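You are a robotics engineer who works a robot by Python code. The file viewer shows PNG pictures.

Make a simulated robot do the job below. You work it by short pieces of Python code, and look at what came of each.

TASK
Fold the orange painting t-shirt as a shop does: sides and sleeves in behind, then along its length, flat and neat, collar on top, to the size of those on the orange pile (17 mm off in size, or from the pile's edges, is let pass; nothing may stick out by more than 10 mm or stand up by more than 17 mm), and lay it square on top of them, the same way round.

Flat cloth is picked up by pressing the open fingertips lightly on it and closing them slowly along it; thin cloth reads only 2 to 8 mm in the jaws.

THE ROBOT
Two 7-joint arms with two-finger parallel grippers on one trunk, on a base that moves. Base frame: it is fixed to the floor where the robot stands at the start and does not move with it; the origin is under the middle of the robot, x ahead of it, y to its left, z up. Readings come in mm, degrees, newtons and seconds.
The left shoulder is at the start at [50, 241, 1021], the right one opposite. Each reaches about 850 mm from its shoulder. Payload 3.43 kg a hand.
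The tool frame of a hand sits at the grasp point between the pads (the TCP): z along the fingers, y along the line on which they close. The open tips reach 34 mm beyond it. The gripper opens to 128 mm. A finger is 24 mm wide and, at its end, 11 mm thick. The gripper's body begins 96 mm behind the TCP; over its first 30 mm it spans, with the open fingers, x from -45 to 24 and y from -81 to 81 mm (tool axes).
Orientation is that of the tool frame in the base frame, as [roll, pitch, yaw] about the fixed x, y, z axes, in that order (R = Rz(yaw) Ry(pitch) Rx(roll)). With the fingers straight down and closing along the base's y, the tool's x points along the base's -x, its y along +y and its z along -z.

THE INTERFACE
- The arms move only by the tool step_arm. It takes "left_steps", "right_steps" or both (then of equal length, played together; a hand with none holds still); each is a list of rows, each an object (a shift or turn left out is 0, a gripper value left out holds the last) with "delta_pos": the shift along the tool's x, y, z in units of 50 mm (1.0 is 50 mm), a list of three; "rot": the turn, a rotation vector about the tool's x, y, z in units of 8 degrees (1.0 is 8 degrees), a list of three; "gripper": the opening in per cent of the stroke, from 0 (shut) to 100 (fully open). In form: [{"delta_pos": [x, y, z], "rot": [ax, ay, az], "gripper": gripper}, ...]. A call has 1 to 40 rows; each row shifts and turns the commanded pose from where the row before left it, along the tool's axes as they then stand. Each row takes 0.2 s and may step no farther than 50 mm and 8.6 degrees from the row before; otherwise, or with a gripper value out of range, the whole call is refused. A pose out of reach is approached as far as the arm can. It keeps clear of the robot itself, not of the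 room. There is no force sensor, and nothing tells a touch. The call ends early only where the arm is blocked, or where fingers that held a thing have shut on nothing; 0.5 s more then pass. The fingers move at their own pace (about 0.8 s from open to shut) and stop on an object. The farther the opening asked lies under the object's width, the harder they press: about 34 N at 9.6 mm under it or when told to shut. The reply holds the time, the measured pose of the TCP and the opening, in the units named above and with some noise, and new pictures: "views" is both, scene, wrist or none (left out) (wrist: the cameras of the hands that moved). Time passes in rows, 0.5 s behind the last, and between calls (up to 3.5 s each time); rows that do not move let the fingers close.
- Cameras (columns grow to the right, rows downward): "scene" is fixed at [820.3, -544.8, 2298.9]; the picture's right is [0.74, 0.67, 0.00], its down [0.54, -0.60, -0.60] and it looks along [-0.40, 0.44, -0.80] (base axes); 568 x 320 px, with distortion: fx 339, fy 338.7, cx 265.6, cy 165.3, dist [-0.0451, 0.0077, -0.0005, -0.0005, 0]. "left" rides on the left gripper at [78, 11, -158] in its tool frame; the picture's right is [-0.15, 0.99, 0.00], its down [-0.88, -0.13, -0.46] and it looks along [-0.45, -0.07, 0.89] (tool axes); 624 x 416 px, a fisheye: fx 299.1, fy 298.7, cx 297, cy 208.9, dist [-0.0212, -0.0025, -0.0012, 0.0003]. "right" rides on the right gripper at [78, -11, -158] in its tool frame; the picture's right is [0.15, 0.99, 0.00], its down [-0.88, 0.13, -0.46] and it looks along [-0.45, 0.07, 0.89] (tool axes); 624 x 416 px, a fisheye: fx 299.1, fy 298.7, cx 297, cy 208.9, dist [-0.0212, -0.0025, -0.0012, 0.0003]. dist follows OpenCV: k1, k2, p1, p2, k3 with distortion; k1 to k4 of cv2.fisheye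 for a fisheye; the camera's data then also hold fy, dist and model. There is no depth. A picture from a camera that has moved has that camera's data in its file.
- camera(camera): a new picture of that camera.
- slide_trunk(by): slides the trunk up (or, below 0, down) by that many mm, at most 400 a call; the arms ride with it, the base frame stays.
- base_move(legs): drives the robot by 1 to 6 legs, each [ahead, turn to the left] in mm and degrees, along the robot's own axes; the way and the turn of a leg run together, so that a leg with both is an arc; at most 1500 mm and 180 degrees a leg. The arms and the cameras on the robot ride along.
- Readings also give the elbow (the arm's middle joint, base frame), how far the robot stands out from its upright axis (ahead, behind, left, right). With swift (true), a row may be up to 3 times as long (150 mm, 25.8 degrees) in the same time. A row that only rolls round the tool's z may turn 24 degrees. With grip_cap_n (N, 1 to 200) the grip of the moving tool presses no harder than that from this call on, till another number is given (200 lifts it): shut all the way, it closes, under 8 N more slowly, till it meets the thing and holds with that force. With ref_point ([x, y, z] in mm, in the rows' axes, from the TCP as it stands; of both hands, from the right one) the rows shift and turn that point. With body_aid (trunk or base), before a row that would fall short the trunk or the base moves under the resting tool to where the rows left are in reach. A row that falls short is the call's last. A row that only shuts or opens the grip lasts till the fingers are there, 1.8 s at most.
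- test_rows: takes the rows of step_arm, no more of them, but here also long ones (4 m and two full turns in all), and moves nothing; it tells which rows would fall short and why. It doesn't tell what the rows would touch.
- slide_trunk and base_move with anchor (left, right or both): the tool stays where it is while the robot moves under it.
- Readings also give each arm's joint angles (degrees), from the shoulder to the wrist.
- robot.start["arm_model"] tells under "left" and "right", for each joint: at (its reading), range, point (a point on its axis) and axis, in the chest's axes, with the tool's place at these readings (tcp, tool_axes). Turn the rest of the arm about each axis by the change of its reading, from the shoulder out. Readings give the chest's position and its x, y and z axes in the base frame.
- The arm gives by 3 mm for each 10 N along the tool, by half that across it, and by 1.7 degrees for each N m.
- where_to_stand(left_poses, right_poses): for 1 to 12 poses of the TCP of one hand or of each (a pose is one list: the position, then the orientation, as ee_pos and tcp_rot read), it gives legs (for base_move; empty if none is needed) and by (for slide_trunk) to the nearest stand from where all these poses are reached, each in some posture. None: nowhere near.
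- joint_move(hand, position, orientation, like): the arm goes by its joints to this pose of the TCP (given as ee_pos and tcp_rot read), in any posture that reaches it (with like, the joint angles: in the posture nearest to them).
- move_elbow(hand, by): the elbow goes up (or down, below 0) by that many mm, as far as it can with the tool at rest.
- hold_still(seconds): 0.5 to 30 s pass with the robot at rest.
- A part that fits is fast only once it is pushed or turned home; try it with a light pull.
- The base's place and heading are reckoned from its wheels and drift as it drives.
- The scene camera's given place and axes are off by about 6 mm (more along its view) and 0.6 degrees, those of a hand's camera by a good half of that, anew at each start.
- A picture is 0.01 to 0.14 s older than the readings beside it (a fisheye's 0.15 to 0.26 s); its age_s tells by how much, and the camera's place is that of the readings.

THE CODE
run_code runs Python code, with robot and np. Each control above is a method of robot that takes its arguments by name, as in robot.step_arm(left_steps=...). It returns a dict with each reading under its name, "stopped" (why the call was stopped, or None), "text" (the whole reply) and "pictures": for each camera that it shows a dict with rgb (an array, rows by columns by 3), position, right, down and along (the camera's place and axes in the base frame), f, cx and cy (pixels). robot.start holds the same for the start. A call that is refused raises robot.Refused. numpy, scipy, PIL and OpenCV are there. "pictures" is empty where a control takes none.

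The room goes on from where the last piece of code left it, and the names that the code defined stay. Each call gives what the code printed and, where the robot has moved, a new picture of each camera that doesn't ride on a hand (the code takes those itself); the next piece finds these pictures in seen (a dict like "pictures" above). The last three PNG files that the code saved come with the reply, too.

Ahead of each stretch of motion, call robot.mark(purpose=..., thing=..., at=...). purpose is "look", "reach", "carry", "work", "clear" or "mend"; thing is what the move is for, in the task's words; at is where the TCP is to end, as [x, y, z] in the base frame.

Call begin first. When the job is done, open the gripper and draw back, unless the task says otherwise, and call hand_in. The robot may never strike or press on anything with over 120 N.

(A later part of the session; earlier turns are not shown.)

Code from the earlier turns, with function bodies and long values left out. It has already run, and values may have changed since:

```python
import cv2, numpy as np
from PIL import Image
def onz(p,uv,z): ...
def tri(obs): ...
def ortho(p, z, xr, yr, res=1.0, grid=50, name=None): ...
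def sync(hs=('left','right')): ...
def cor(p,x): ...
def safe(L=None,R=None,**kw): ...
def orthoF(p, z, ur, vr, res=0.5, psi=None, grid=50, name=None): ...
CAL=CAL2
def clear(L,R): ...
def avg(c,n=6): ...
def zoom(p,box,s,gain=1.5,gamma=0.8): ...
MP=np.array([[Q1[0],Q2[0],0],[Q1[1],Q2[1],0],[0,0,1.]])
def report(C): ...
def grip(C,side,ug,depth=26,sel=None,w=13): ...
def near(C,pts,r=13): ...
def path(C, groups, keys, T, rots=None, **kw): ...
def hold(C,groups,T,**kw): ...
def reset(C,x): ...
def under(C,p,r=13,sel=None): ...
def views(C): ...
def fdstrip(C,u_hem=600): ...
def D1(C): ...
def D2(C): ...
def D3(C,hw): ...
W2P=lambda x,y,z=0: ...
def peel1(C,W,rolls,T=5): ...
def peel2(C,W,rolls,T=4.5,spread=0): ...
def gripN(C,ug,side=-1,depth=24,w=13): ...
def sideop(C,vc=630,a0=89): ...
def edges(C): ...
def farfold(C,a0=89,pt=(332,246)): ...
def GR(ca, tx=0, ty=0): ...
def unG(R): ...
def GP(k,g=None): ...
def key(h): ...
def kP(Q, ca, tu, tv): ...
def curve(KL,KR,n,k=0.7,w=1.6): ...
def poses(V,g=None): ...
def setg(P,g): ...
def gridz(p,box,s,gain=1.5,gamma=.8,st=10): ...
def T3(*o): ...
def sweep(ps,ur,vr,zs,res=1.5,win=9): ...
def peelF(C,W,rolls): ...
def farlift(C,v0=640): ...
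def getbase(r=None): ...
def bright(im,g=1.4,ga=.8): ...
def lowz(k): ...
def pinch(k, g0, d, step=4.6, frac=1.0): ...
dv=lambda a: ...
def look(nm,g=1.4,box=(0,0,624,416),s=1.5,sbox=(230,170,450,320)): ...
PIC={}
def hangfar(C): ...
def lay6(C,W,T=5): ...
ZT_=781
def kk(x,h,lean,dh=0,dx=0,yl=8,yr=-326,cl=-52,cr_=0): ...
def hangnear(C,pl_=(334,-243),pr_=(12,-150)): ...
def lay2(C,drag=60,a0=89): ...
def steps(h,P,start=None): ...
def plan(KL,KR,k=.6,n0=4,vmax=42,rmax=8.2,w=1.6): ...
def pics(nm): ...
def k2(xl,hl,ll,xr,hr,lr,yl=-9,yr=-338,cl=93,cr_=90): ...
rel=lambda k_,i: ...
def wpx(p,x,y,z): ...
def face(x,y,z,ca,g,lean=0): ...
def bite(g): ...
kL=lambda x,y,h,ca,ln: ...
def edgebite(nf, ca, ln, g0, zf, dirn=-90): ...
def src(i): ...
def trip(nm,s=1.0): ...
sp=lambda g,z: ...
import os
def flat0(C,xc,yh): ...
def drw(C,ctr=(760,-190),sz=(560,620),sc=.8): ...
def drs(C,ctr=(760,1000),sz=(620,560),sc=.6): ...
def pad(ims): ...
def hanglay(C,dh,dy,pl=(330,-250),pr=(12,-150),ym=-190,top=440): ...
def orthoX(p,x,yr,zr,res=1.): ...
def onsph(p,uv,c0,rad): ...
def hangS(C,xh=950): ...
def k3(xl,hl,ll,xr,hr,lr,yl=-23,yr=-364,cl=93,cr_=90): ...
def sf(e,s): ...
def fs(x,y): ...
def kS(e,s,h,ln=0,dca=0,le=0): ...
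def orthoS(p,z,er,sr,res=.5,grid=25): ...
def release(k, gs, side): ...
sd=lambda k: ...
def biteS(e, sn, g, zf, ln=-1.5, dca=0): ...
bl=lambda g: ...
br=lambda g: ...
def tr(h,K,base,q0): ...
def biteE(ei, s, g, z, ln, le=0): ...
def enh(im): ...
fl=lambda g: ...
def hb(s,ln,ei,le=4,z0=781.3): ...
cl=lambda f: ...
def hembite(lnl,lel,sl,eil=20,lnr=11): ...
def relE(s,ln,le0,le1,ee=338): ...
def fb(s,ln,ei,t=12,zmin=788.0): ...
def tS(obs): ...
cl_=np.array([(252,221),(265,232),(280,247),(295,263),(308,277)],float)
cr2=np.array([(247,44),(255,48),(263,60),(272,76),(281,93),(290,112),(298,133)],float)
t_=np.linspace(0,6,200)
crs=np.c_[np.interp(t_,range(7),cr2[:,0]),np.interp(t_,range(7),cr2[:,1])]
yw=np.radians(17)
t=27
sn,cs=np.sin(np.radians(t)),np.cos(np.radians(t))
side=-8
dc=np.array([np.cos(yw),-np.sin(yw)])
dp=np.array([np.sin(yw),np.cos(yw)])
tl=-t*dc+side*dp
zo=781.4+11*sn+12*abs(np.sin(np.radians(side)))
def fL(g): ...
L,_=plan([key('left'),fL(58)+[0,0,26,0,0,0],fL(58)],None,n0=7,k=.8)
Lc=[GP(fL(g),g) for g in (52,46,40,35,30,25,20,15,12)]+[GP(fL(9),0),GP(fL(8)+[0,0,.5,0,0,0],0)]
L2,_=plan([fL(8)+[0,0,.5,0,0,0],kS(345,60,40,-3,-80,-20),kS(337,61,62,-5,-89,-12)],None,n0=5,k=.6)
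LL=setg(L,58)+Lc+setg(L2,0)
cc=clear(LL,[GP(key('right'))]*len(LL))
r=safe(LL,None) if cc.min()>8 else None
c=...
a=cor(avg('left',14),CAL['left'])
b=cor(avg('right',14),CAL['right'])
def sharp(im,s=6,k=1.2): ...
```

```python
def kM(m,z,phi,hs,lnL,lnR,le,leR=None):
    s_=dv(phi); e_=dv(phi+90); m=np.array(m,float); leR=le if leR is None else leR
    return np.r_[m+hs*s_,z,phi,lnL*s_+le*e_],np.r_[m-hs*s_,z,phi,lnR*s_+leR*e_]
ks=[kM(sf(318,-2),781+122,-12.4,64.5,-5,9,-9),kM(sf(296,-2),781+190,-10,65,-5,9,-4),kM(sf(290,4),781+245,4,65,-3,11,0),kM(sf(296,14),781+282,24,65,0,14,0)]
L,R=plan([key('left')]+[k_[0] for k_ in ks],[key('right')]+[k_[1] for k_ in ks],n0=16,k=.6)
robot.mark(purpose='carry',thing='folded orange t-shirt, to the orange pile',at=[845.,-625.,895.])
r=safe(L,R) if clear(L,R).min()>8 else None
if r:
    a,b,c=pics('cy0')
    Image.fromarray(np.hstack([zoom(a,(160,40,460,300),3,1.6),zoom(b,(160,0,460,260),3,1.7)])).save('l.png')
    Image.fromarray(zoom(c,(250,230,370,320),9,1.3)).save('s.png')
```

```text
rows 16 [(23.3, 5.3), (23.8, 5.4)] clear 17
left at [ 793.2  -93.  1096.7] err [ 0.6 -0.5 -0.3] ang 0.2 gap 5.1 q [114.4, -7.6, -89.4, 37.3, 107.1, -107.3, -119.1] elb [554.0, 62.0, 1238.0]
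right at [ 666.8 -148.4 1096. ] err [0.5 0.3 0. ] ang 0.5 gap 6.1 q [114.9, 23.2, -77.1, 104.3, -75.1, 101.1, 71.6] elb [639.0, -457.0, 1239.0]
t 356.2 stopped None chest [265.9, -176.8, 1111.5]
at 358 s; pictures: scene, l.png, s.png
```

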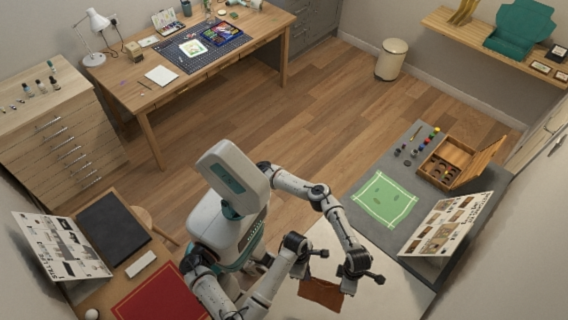

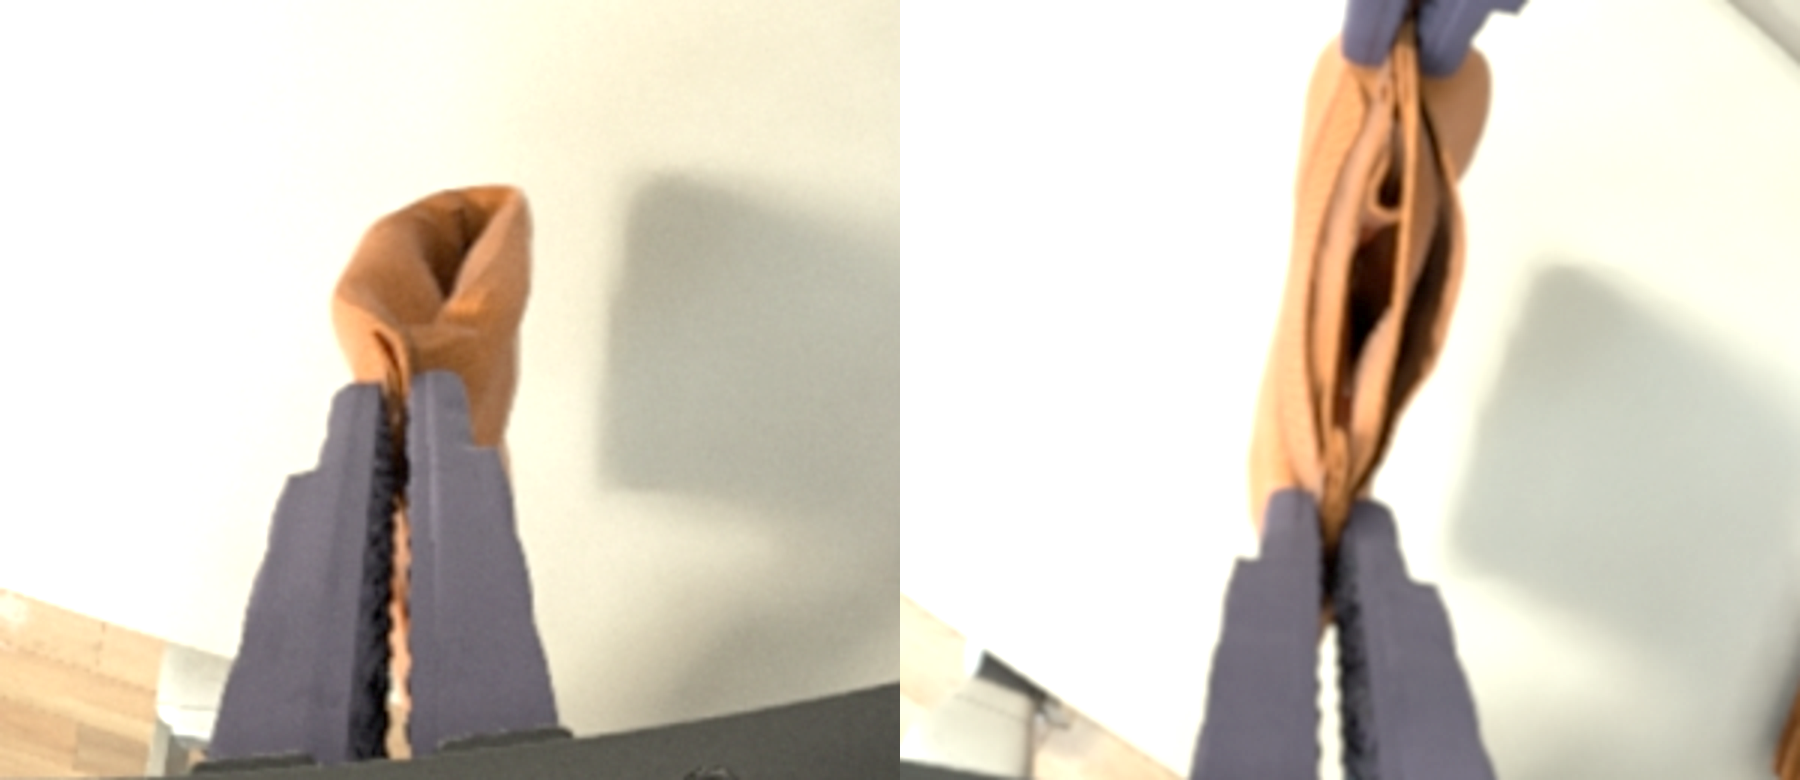

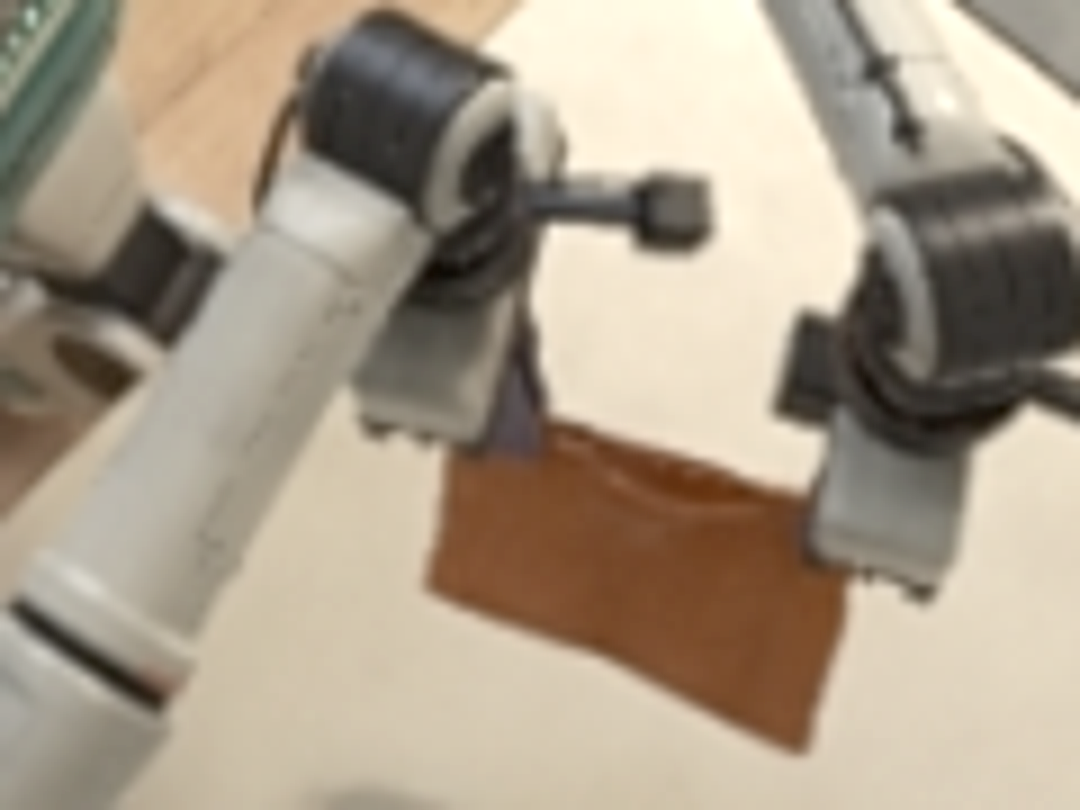

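```python
r=robot.base_move(legs=[[0,-61]]); LAST=r; print(r['stopped'],r['left_finger_gap'],r['right_finger_gap'],r['t']); base=getbase(); print(base)
sync(); print(key('left'),key('right'))
pm=lambda u,v:(MP@np.array([u,v,0.]))[:2]
kl,kr=key('left'),key('right'); m0=(kl[:2]+kr[:2])/2; z0=(kl[2]+kr[2])/2
ks=[kM((m0+pm(632,612))/2,1062,-10,65,1,15,-3),kM(pm(632,612),1052,14,65,3,17,-6)]
L,R=plan([kl]+[k_[0] for k_ in ks],[kr]+[k_[1] for k_ in ks],n0=12,k=.7)
r=safe(L,R) if (r['stopped'] is None and clear(L,R).min()>8) else None
a,b,c=pics('cy1')
Image.fromarray(np.hstack([zoom(a,(100,0,560,330),2,1.4),zoom(b,(100,0,560,330),2,1.5)])).save('l.png')
Image.fromarray(bright(np.hstack([orthoF(p_,837,(600,920),(480,750),.45,-76,25) for p_ in (a,b)]),1.3)).save('o.png')
```

```text
None 5.1 4.8 361.5
(266.0, -176.8, -49.81074608513941)
[ 597.4 -595.4 1062.4  -36.7    0.1    0. ] [ 493.4 -517.2 1063.   -36.7   11.2   -8.4]
rows 12 [(29.9, 5.9), (22.3, 5.8)] clear 18
left at [ 807.3 -446.  1085.7] err [ 0.1  0.4 -0.1] ang 0.2 gap 5.1 q [116.0, 34.4, -94.4, 70.5, 102.9, -101.6, -79.5] elb [759.0, -141.0, 1228.0]
right at [ 673.2 -479.9 1084.3] err [ 0. -0. -0.] ang 0.4 gap 4.8 q [108.8, -3.6, -77.9, 65.6, -85.6, 91.3, 8.2] elb [331.0, -567.0, 1216.0]
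t 364.6 stopped None chest [265.8, -176.8, 1112.4]
at 365 s; pictures: scene, l.png, o.png
```

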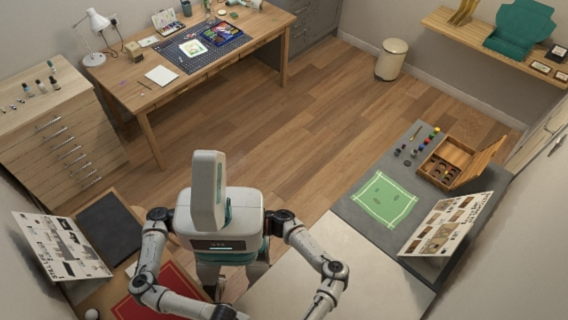

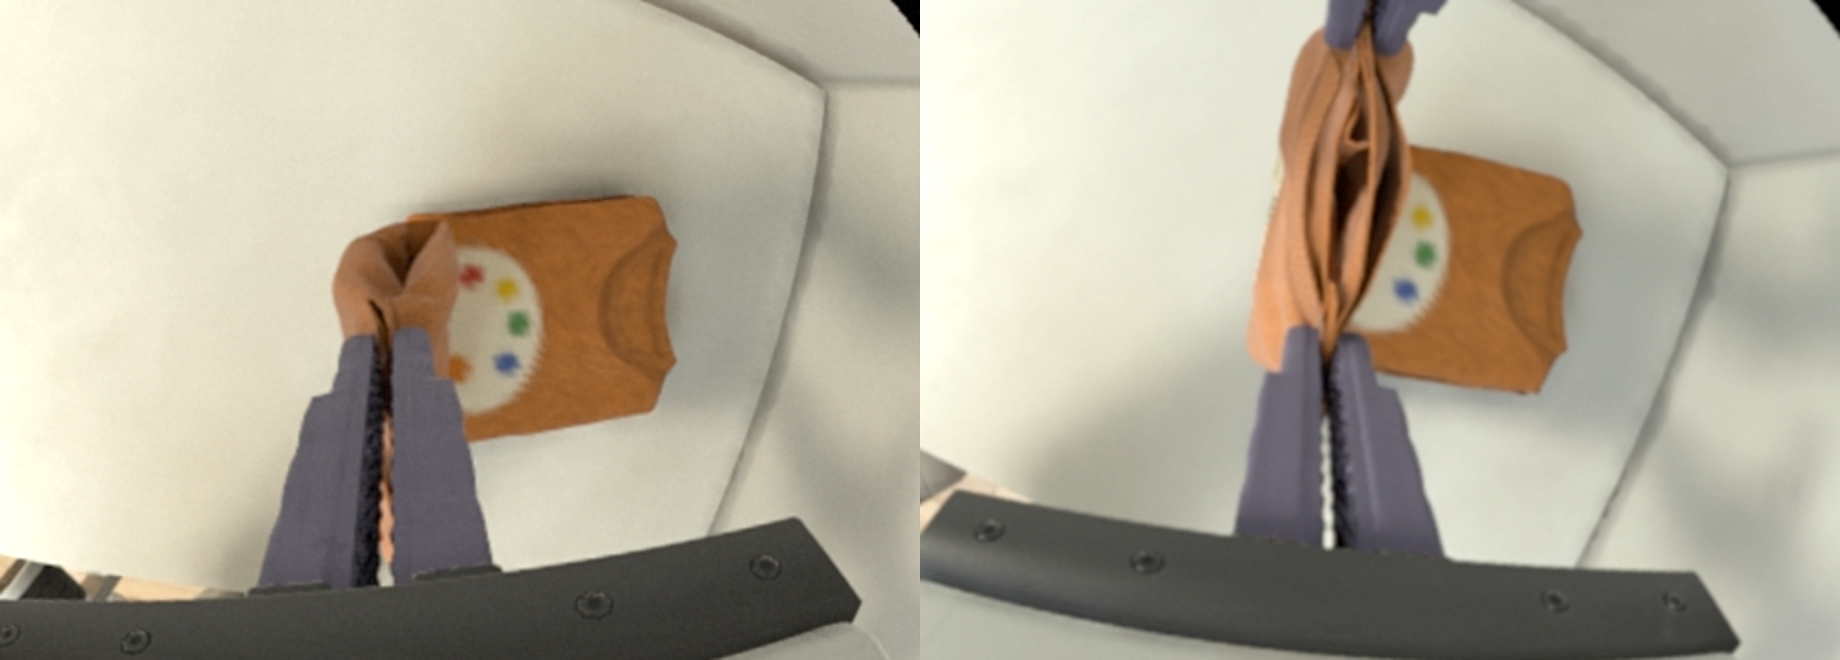

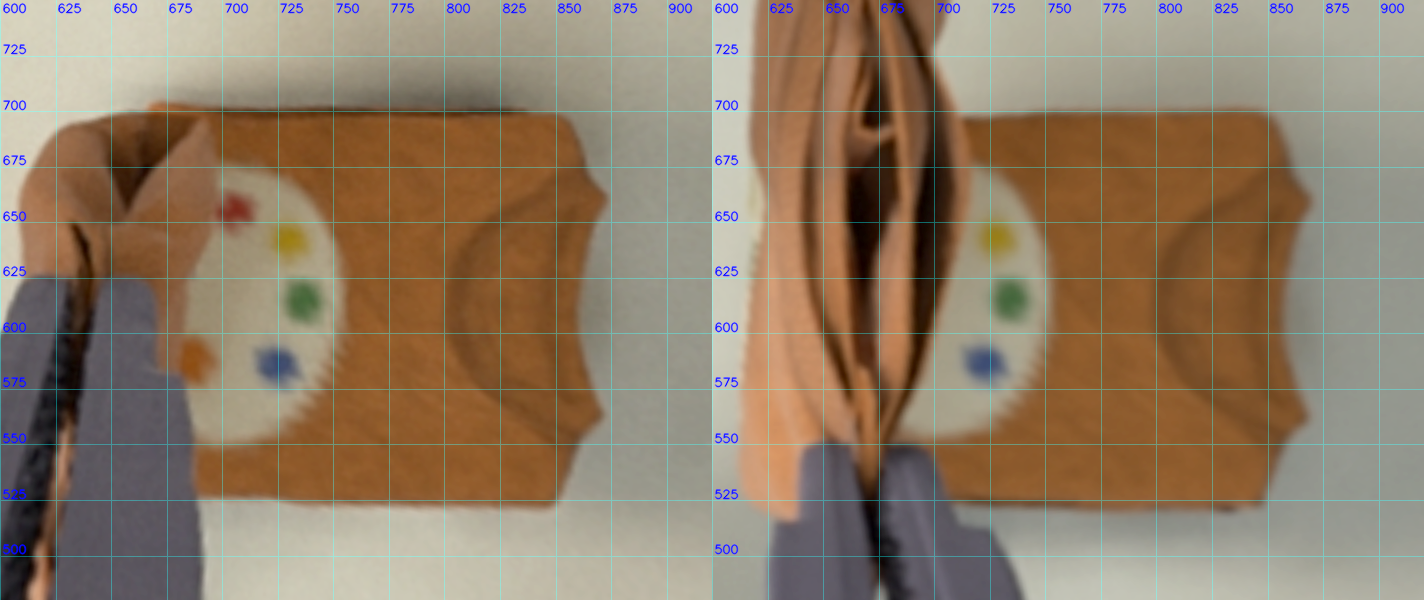

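```python
W=[(637,188,3,17,-8),(653,164,4,17,-10),(688,143,4,18,-12),(724,118,5,18,-15),(758,90,6,19,-18),(788,63,6,19,-20),(806,48,7,20,-21)]
ks=[kM(pm(u,610),839+H,14,65,a_,b_,le) for u,H,a_,b_,le in W]
L,R=plan([key('left')]+[k_[0] for k_ in ks],[key('right')]+[k_[1] for k_ in ks],n0=14,k=.6)
r=safe(L,R) if clear(L,R).min()>8 else None
if r:
    a,b,c=pics('pl0')
    Image.fromarray(np.hstack([zoom(a,(20,0,480,330),2,1.5),zoom(b,(20,0,480,330),2,1.6)])).save('l.png')
    Image.fromarray(bright(np.hstack([orthoF(p_,850,(600,920),(480,750),.45,-76,25) for p_ in (a,b)]),1.4)).save('o.png')
```

```text
rows 14 [(22.8, 1.8), (22.8, 1.7)] clear 14
left at [ 842.6 -607.6  918.7] err [-0.5  0.3  0.2] ang 0.2 gap 5.1 q [95.4, 18.2, -96.6, 51.0, 87.4, -69.4, -81.7] elb [735.0, -238.0, 1138.0]
right at [ 709.8 -642.   916.6] err [-0.1 -0.6 -0.1] ang 0.2 gap 4.8 q [93.0, 3.6, -92.9, 62.5, -106.3, 67.8, -0.9] elb [314.0, -607.0, 1127.0]
t 368.4 stopped None chest [266.1, -176.7, 1112.4]
at 369 s; pictures: scene, l.png, o.png
```

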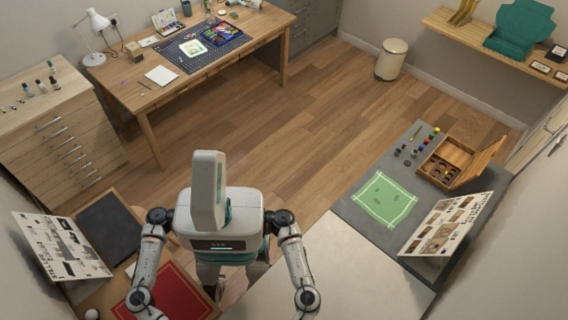

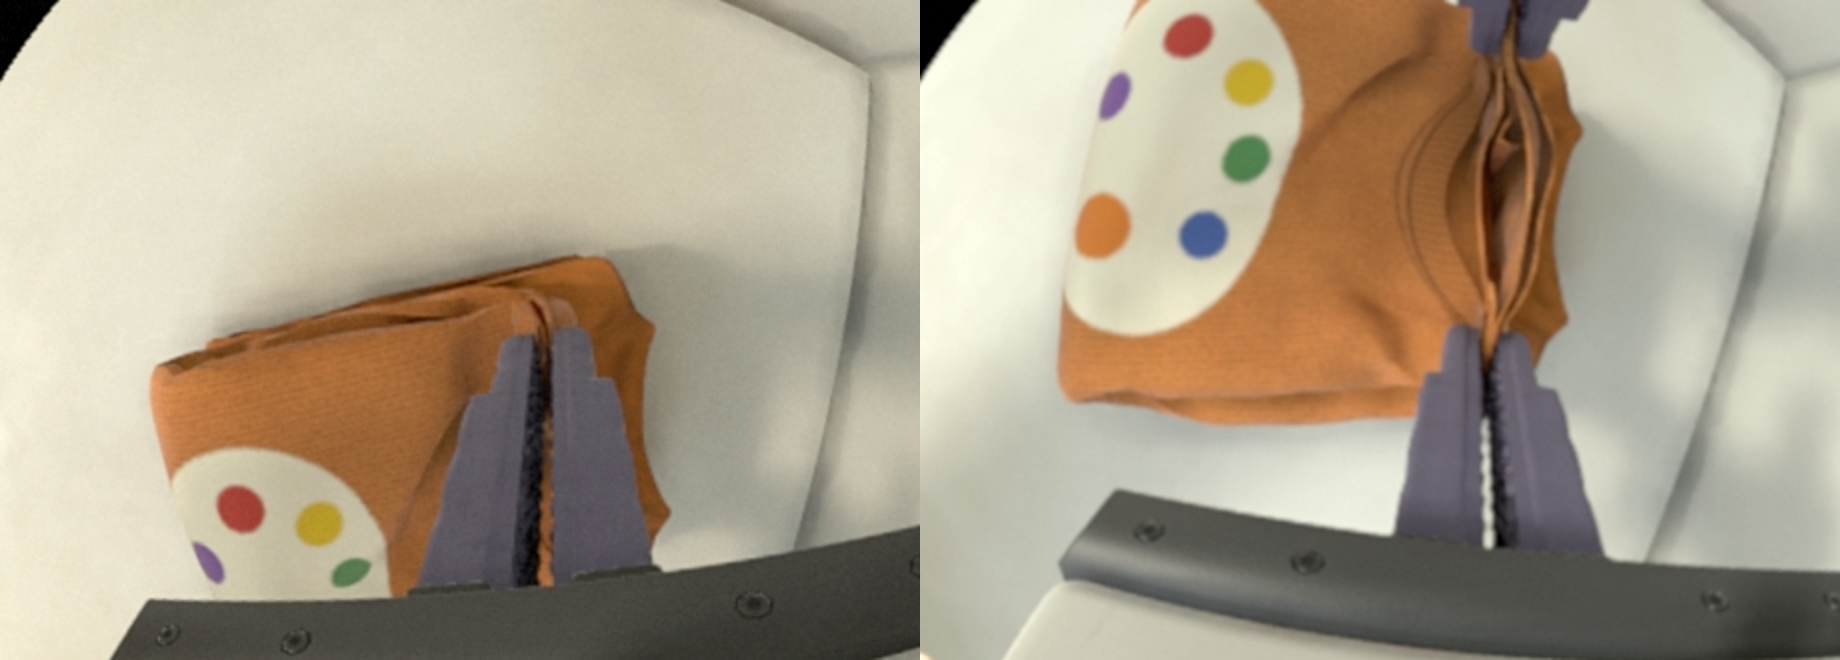

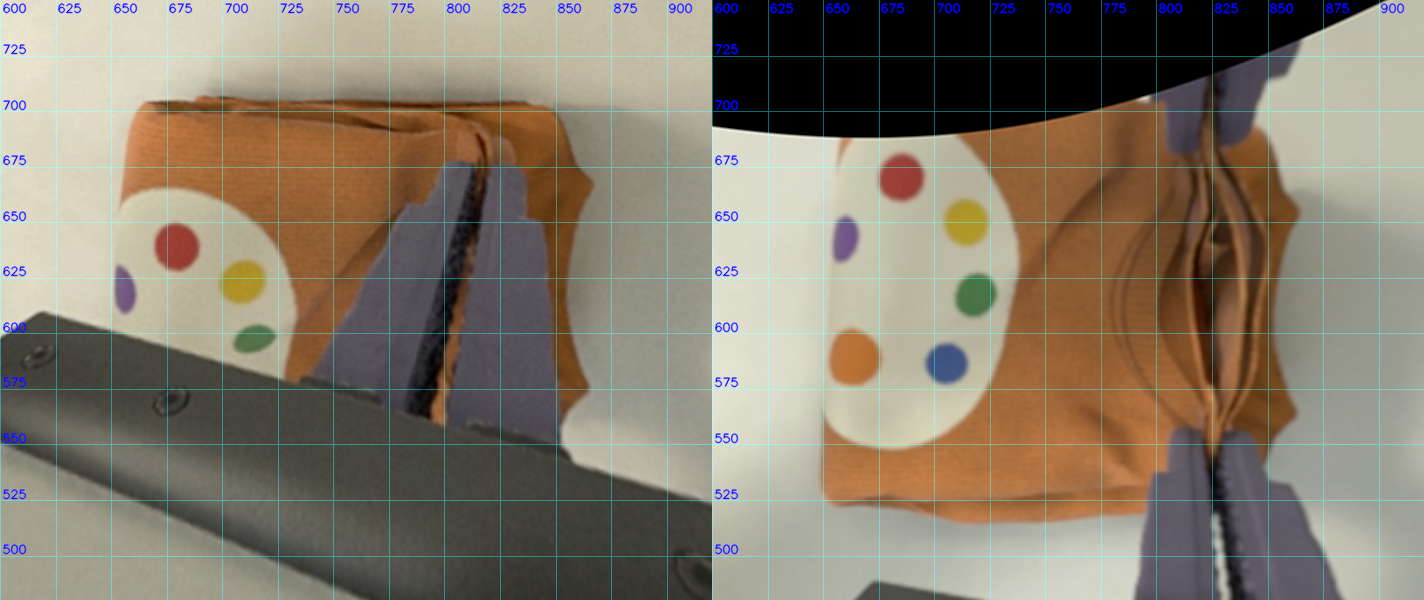

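```python
ims=[]
for nm,i in (('hm0',0),('hang1',1),('lay4',1),('cy1',0)):
    p_=PIC[nm][i]; print(nm,(MP.T@p_['position']).round())
    ims.append(bright(orthoF(p_,835,(620,900),(490,730),.6,-76,25),1.5))
print([(MP.T@p_['position']).round() for p_ in (a,b)])
Image.fromarray(np.hstack(ims)).save('o.png')
Image.fromarray(np.hstack([gridz(a,(80,110,360,260),4,1.5,.85,20)])).save('l.png')
Image.fromarray(np.hstack([gridz(b,(70,0,370,240),4,1.6,.85,20)])).save('s.png')
```

```text
hm0 [ 621.  681. 1013.]
hang1 [ 473.  532. 1385.]
lay4 [ 459.  656. 1272.]
cy1 [ 626.  744. 1244.]
[array([ 749.,  728., 1075.]), array([ 722.,  556., 1078.])]
at 369 s; pictures: o.png, l.png, s.png
```

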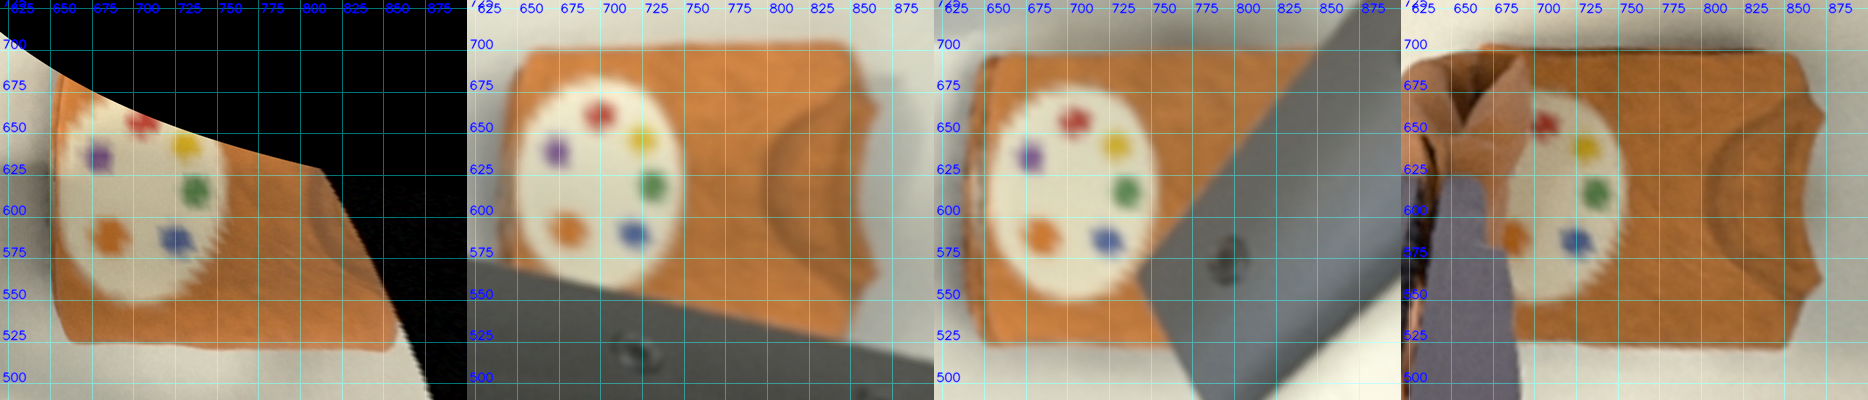

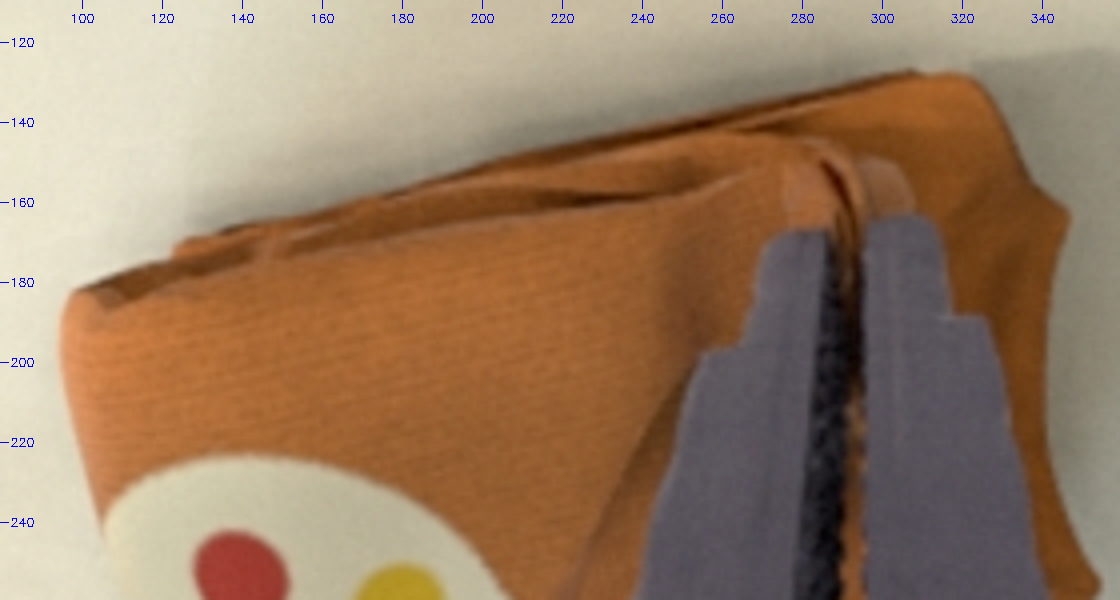

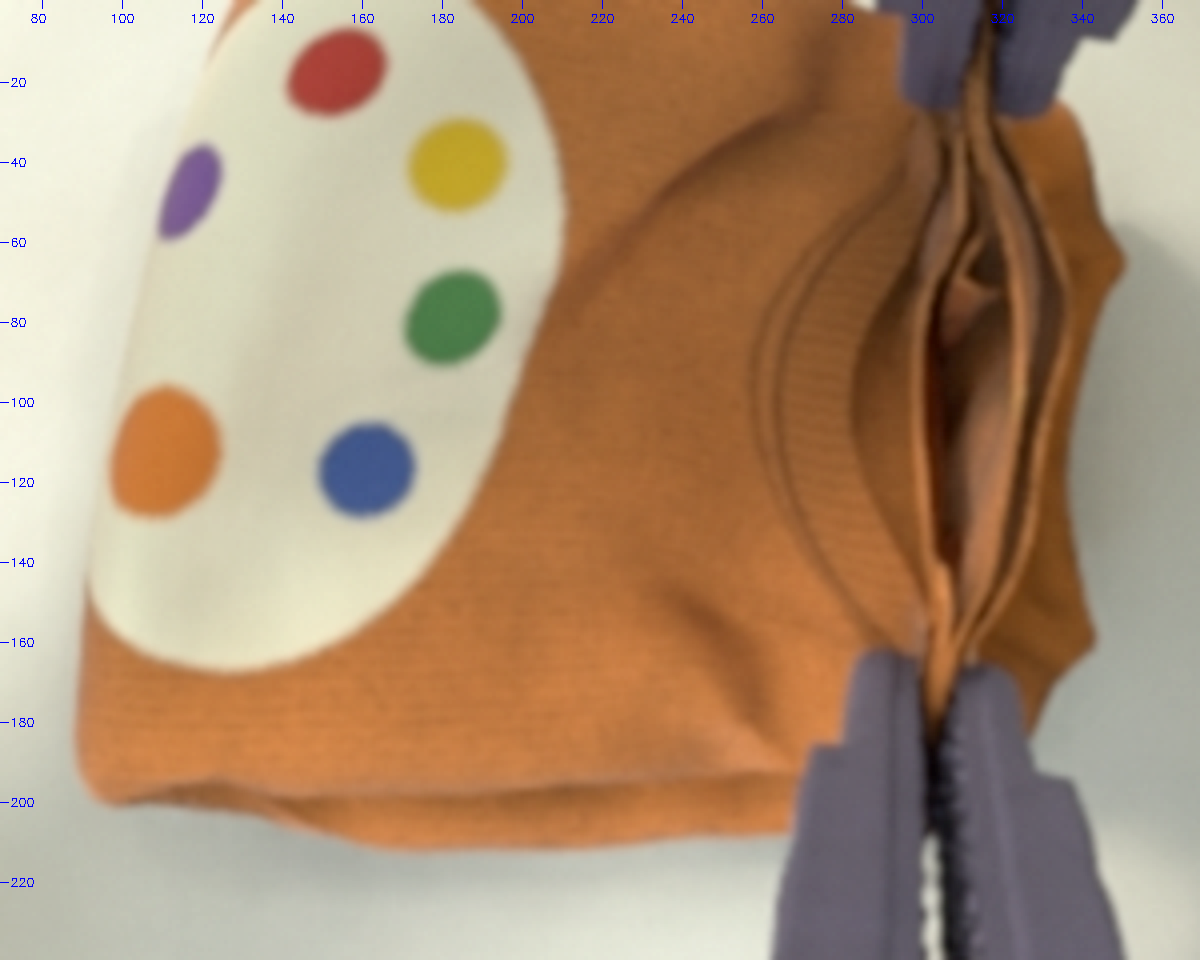

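```python
def dots(p):
    hsv=cv2.cvtColor(p['rgb'],cv2.COLOR_RGB2HSV).astype(int); H,S_,V=hsv[...,0],hsv[...,1],hsv[...,2]; out={}
    for n,m in dict(red=((H<6)|(H>172))&(S_>110),yellow=(H>19)&(H<31)&(S_>130),green=(H>40)&(H<80)&(S_>60),blue=(H>100)&(H<120)&(S_>85),purple=(H>127)&(H<150)&(S_>70)).items():
        k,l,st,ce=cv2.connectedComponentsWithStats(cv2.morphologyEx(m.astype(np.uint8),cv2.MORPH_OPEN,np.ones((3,3),np.uint8)))
        cand=[i for i in range(1,k) if 25<st[i,4]<1500 and st[i,4]/(st[i,2]*st[i,3])>.5]
        if cand: i=max(cand,key=lambda i:st[i,4]); out[n]=ce[i]
    return out
def dots3(a,b):
    da,db=dots(a),dots(b)
    for n in da:
        if n in db: X,e=tri([(a,da[n]),(b,db[n])]); print(n,(MP.T@X).round(1),e[0],da[n].round(),db[n].round())
dots3(a,b)
s0=robot.start['pictures']; print(s0.keys(), len(os.listdir('pics')))
ims=[bright(ortho(cor(s0[k_],CAL[k_]),786,(480,1100),(-420,220),.8,50),1.3) for k_ in s0 if k_ in CAL]
Image.fromarray(np.hstack(ims)).save('o.png')
```

```text
red [ 842.6  808.  1300.7] [-1139.9 -1254.1] [140. 254.] [ 69. 402.]
yellow [715.  637.6 880.3] [ 0.5 -0.1] [179. 262.] [184.  41.]
green [763.5 494.5 963.4] [35.6 31.4] [279. 404.] [329. 369.]
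purple [667.7 632.2 877.7] [-0.1  0. ] [125. 282.] [117.  47.]
dict_keys(['scene', 'right', 'left']) 2226
at 369 s; pictures: none, as the robot has not moved
```

```python
print(s0['scene'].keys())
ims=[bright(ortho(cor(s0[k_],CAL[k_]),786,(450,1100),(-420,250),1.1,50),1.3) for k_ in ('scene','left','right')]
Image.fromarray(np.hstack(ims)).save('o.png')
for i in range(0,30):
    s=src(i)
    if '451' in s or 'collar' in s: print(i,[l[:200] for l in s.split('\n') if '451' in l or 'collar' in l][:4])
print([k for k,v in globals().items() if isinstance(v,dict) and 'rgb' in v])
```

```text
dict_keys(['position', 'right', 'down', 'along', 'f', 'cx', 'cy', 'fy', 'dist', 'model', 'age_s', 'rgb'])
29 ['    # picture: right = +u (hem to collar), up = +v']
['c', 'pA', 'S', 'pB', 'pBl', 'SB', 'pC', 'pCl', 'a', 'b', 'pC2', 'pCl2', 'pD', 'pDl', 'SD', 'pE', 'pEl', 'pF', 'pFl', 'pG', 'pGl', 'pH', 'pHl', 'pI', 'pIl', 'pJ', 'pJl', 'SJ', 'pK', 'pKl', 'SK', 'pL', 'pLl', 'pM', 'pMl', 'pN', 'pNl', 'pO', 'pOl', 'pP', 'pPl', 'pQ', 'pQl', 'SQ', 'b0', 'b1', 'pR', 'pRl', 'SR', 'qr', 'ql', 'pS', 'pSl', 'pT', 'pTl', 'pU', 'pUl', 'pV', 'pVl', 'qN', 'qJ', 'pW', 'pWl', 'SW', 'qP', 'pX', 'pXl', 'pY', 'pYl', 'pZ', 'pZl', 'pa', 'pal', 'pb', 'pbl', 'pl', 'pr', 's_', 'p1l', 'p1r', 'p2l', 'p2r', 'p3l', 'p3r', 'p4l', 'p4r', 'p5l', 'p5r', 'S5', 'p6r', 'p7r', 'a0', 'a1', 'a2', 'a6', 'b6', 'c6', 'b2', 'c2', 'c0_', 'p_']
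at 369 s; pictures: o.png
```

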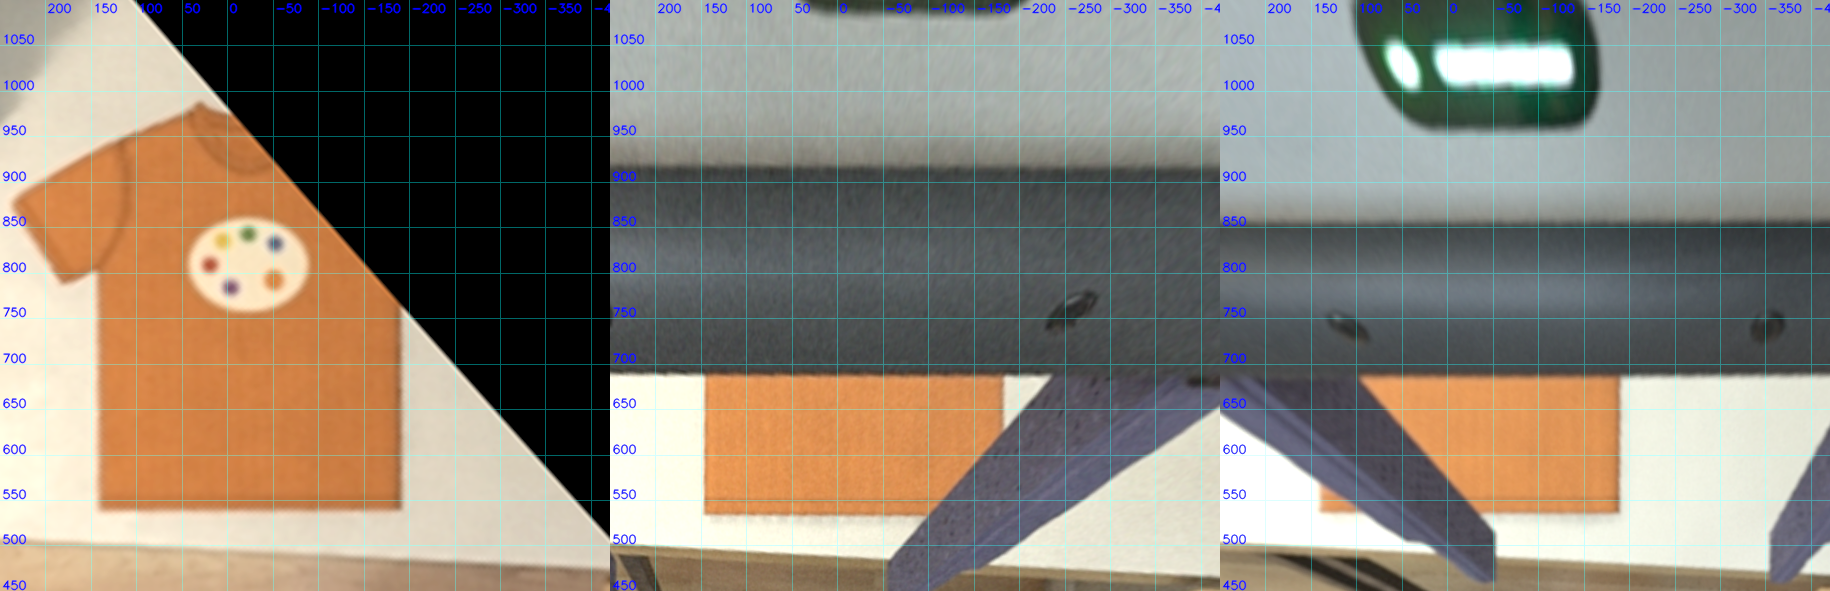

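```python
def kH(u,H,le,a_=7,b_=20,v=611.5,hs=65.5): return kM(pm(u,v),839+H,14,hs,a_,b_,le)
ks=[kH(812,41,-21),kH(816,32,-21)]
L,R=plan([key('left')]+[k_[0] for k_ in ks],[key('right')]+[k_[1] for k_ in ks],n0=4,k=.7)
robot.mark(purpose='carry',thing='folded orange t-shirt, set on the orange pile',at=[846.,-617.,902.])
r=safe(L,R)
if r:
    K=[(820,32,-21,14),(825,33,-21,24),(832,32,-22,26),(841,31,-23,26),(851,30,-24,26),(861,30,-25,26),(868,34,-26,26),(868,50,-25,26),(856,78,-23,26),(832,104,-19,26),(806,120,-15,26),(792,126,-13,26),(788,127,-12,26)]
    L=[GP(kH(u,H,le)[0],g) for u,H,le,g in K]; R=[GP(kH(u,H,le)[1],g) for u,H,le,g in K]; print(clear(L,R).min(),steps('left',L))
    robot.mark(purpose='clear',thing='folded orange t-shirt on the pile',at=[842.,-595.,999.])
    r=safe(L,R)
    a,b,c=pics('pl1')
    Image.fromarray(np.hstack([zoom(a,(80,100,480,400),2.3,1.5),zoom(b,(80,0,480,300),2.3,1.6)])).save('l.png')
    Image.fromarray(bright(np.hstack([orthoF(p_,855,(620,920),(480,750),.4,-76,25) for p_ in (a,b)]),1.4)).save('o.png')
```

```text
rows 4 [(6.1, 0.0), (6.1, 0.0)] clear 14
left at [ 846.8 -617.5  902.8] err [-0.6 -0.3  0.3] ang 0.3 gap 5.1 q [93.3, 15.3, -96.2, 45.5, 87.2, -68.1, -84.2] elb [726.0, -251.0, 1128.0]
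right at [ 713.3 -651.   901.4] err [ 0.  -0.2  0.7] ang 0.1 gap 4.8 q [91.4, 3.0, -93.4, 59.7, -106.7, 66.0, -2.6] elb [317.0, -605.0, 1119.0]
t 370.0 stopped None chest [266.0, -176.7, 1112.4]
14.157542799462192 (34.6, 4.0)
left at [ 841.7 -595.   999.2] err [-0.1 -0.   0.2] ang 0.3 gap 26.2 q [102.5, 7.3, -94.6, 29.4, 92.7, -86.7, -94.0] elb [693.0, -278.0, 1177.0]
right at [ 707.8 -628.5  997.4] err [0.3 0.1 0.2] ang 0.2 gap 25.8 q [98.9, 0.9, -84.5, 52.4, -93.9, 78.0, -11.6] elb [323.0, -595.0, 1162.0]
t 373.5 stopped None chest [266.0, -176.8, 1111.5]
at 373 s; pictures: scene, l.png, o.png
```

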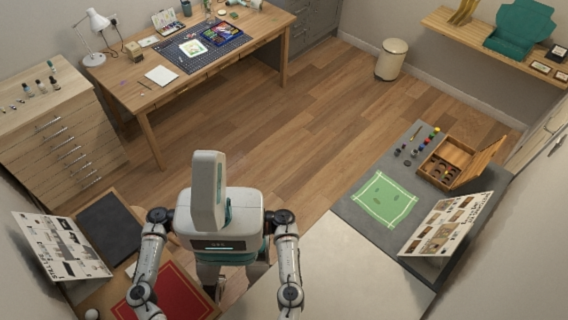

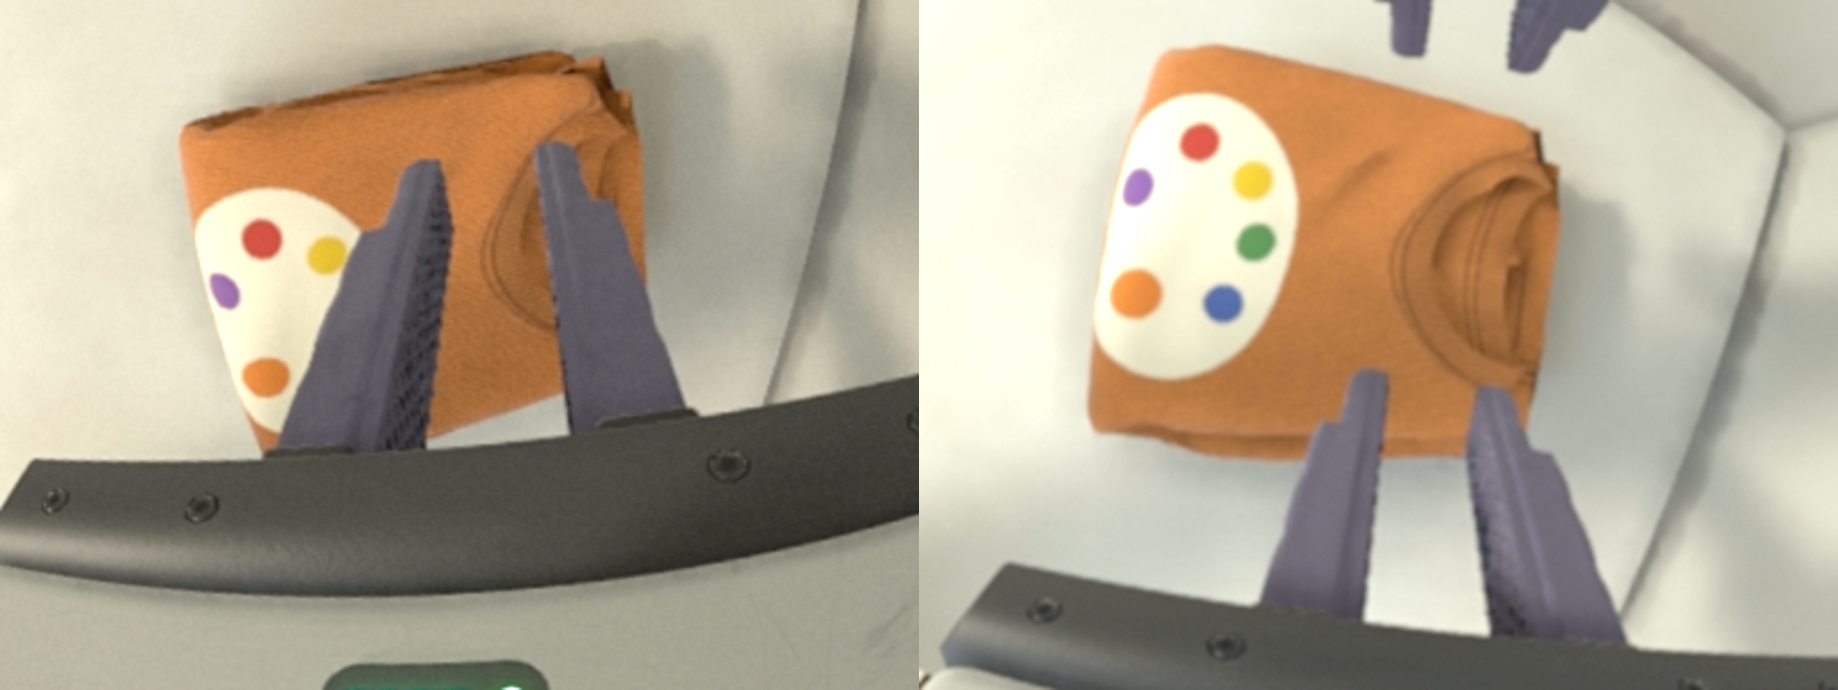

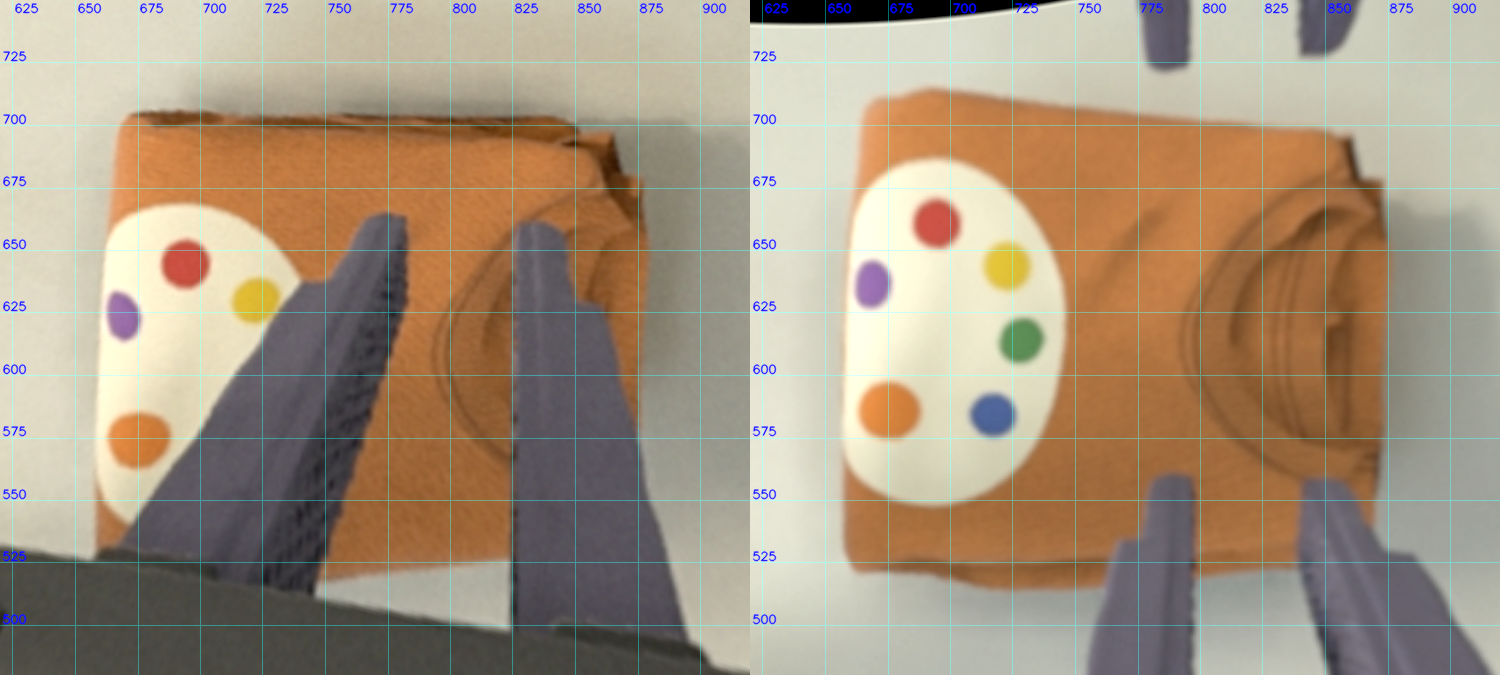

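```python
dots3(a,b)
def kD(uL,vL,zL,uR,vR,zR,le=0,a_=-2,b_=11): return kP((uL,vL,zL),90,-le,a_),kP((uR,vR,zR),90,-le,b_)
print(key('left'),kP((788,677,966),90,12,7))
ks=[kD(715,680,935,712,544,935,-4,2,15),kD(695,682,897,690,543,897,0,-1,12),kD(694,682,853,689,543,853)]
L,R=plan([key('left')]+[k_[0] for k_ in ks],[key('right')]+[k_[1] for k_ in ks],n0=11,k=.8)
L+= [L[-1]]*3; R+=[R[-1]]*3
robot.mark(purpose='work',thing='fold of the orange t-shirt, patted flat',at=[830.,-508.,887.])
r=safe(setg(L,18),setg(R,18)) if clear(L,R).min()>8 else None
if r:
    ks=[kD(694,682,900,689,543,900),kD(690,682,935,686,543,935,0,0,13)]
    L,R=plan([key('left')]+[k_[0] for k_ in ks],[key('right')]+[k_[1] for k_ in ks],n0=5,k=.7)
    r=safe(L,R)
    a,b,c=pics('pl2'); print([(MP.T@p_['position']).round() for p_ in (a,b)])
    Image.fromarray(np.hstack([zoom(a,(180,80,580,380),2.3,1.5),zoom(b,(180,0,580,300),2.3,1.6)])).save('l.png')
    Image.fromarray(bright(np.hstack([orthoF(p_,855,(620,920),(480,750),.4,-76,25) for p_ in (a,b)]),1.4)).save('o.png')
```

```text
red [698.8 651.8 880.6] [-0.8  0.1] [193. 204.] [202.  62.]
yellow [724.3 637.3 876.7] [-0.7  0.1] [222. 211.] [225.  78.]
purple [674.3 630.9 875.2] [-1.   0.2] [178. 226.] [175.  81.]
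[ 847.5 -600.8  966.    14.     9.7  -10. ] [ 847.5 -600.8  966.    14.     9.7  -10. ]
rows 11 [(21.8, 2.7), (22.0, 2.7)] clear 16
left at [ 829.5 -508.2  888.4] err [-1.3 -0.1  1.4] ang 0.2 gap 18.4 q [93.1, 22.6, -94.4, 49.5, 96.2, -89.3, -89.4] elb [749.0, -219.0, 1125.0]
right at [ 687.6 -538.3  888.2] err [0.3 0.4 1.8] ang 0.3 gap 17.7 q [89.8, -3.9, -87.7, 55.4, -90.5, 80.5, -4.6] elb [344.0, -579.0, 1110.0]
t 376.4 stopped None chest [265.5, -176.4, 1110.7]
rows 5 [(22.7, 1.1), (22.7, 1.1)] clear 26
left at [ 828.1 -504.   968.5] err [-0.6  0.5 -0.5] ang 0.1 gap 18.4 q [101.5, 22.0, -94.6, 49.6, 98.2, -96.6, -88.6] elb [744.0, -218.0, 1167.0]
right at [ 686.  -536.   968.3] err [0.6 0.1 0.2] ang 0.2 gap 18.0 q [97.0, -3.3, -83.3, 55.8, -86.8, 86.4, -4.1] elb [340.0, -580.0, 1150.0]
t 378.4 stopped None chest [265.9, -176.8, 1109.8]
[array([ 703.,  758., 1122.]), array([ 674.,  578., 1141.])]
at 378 s; pictures: scene, l.png, o.png
```

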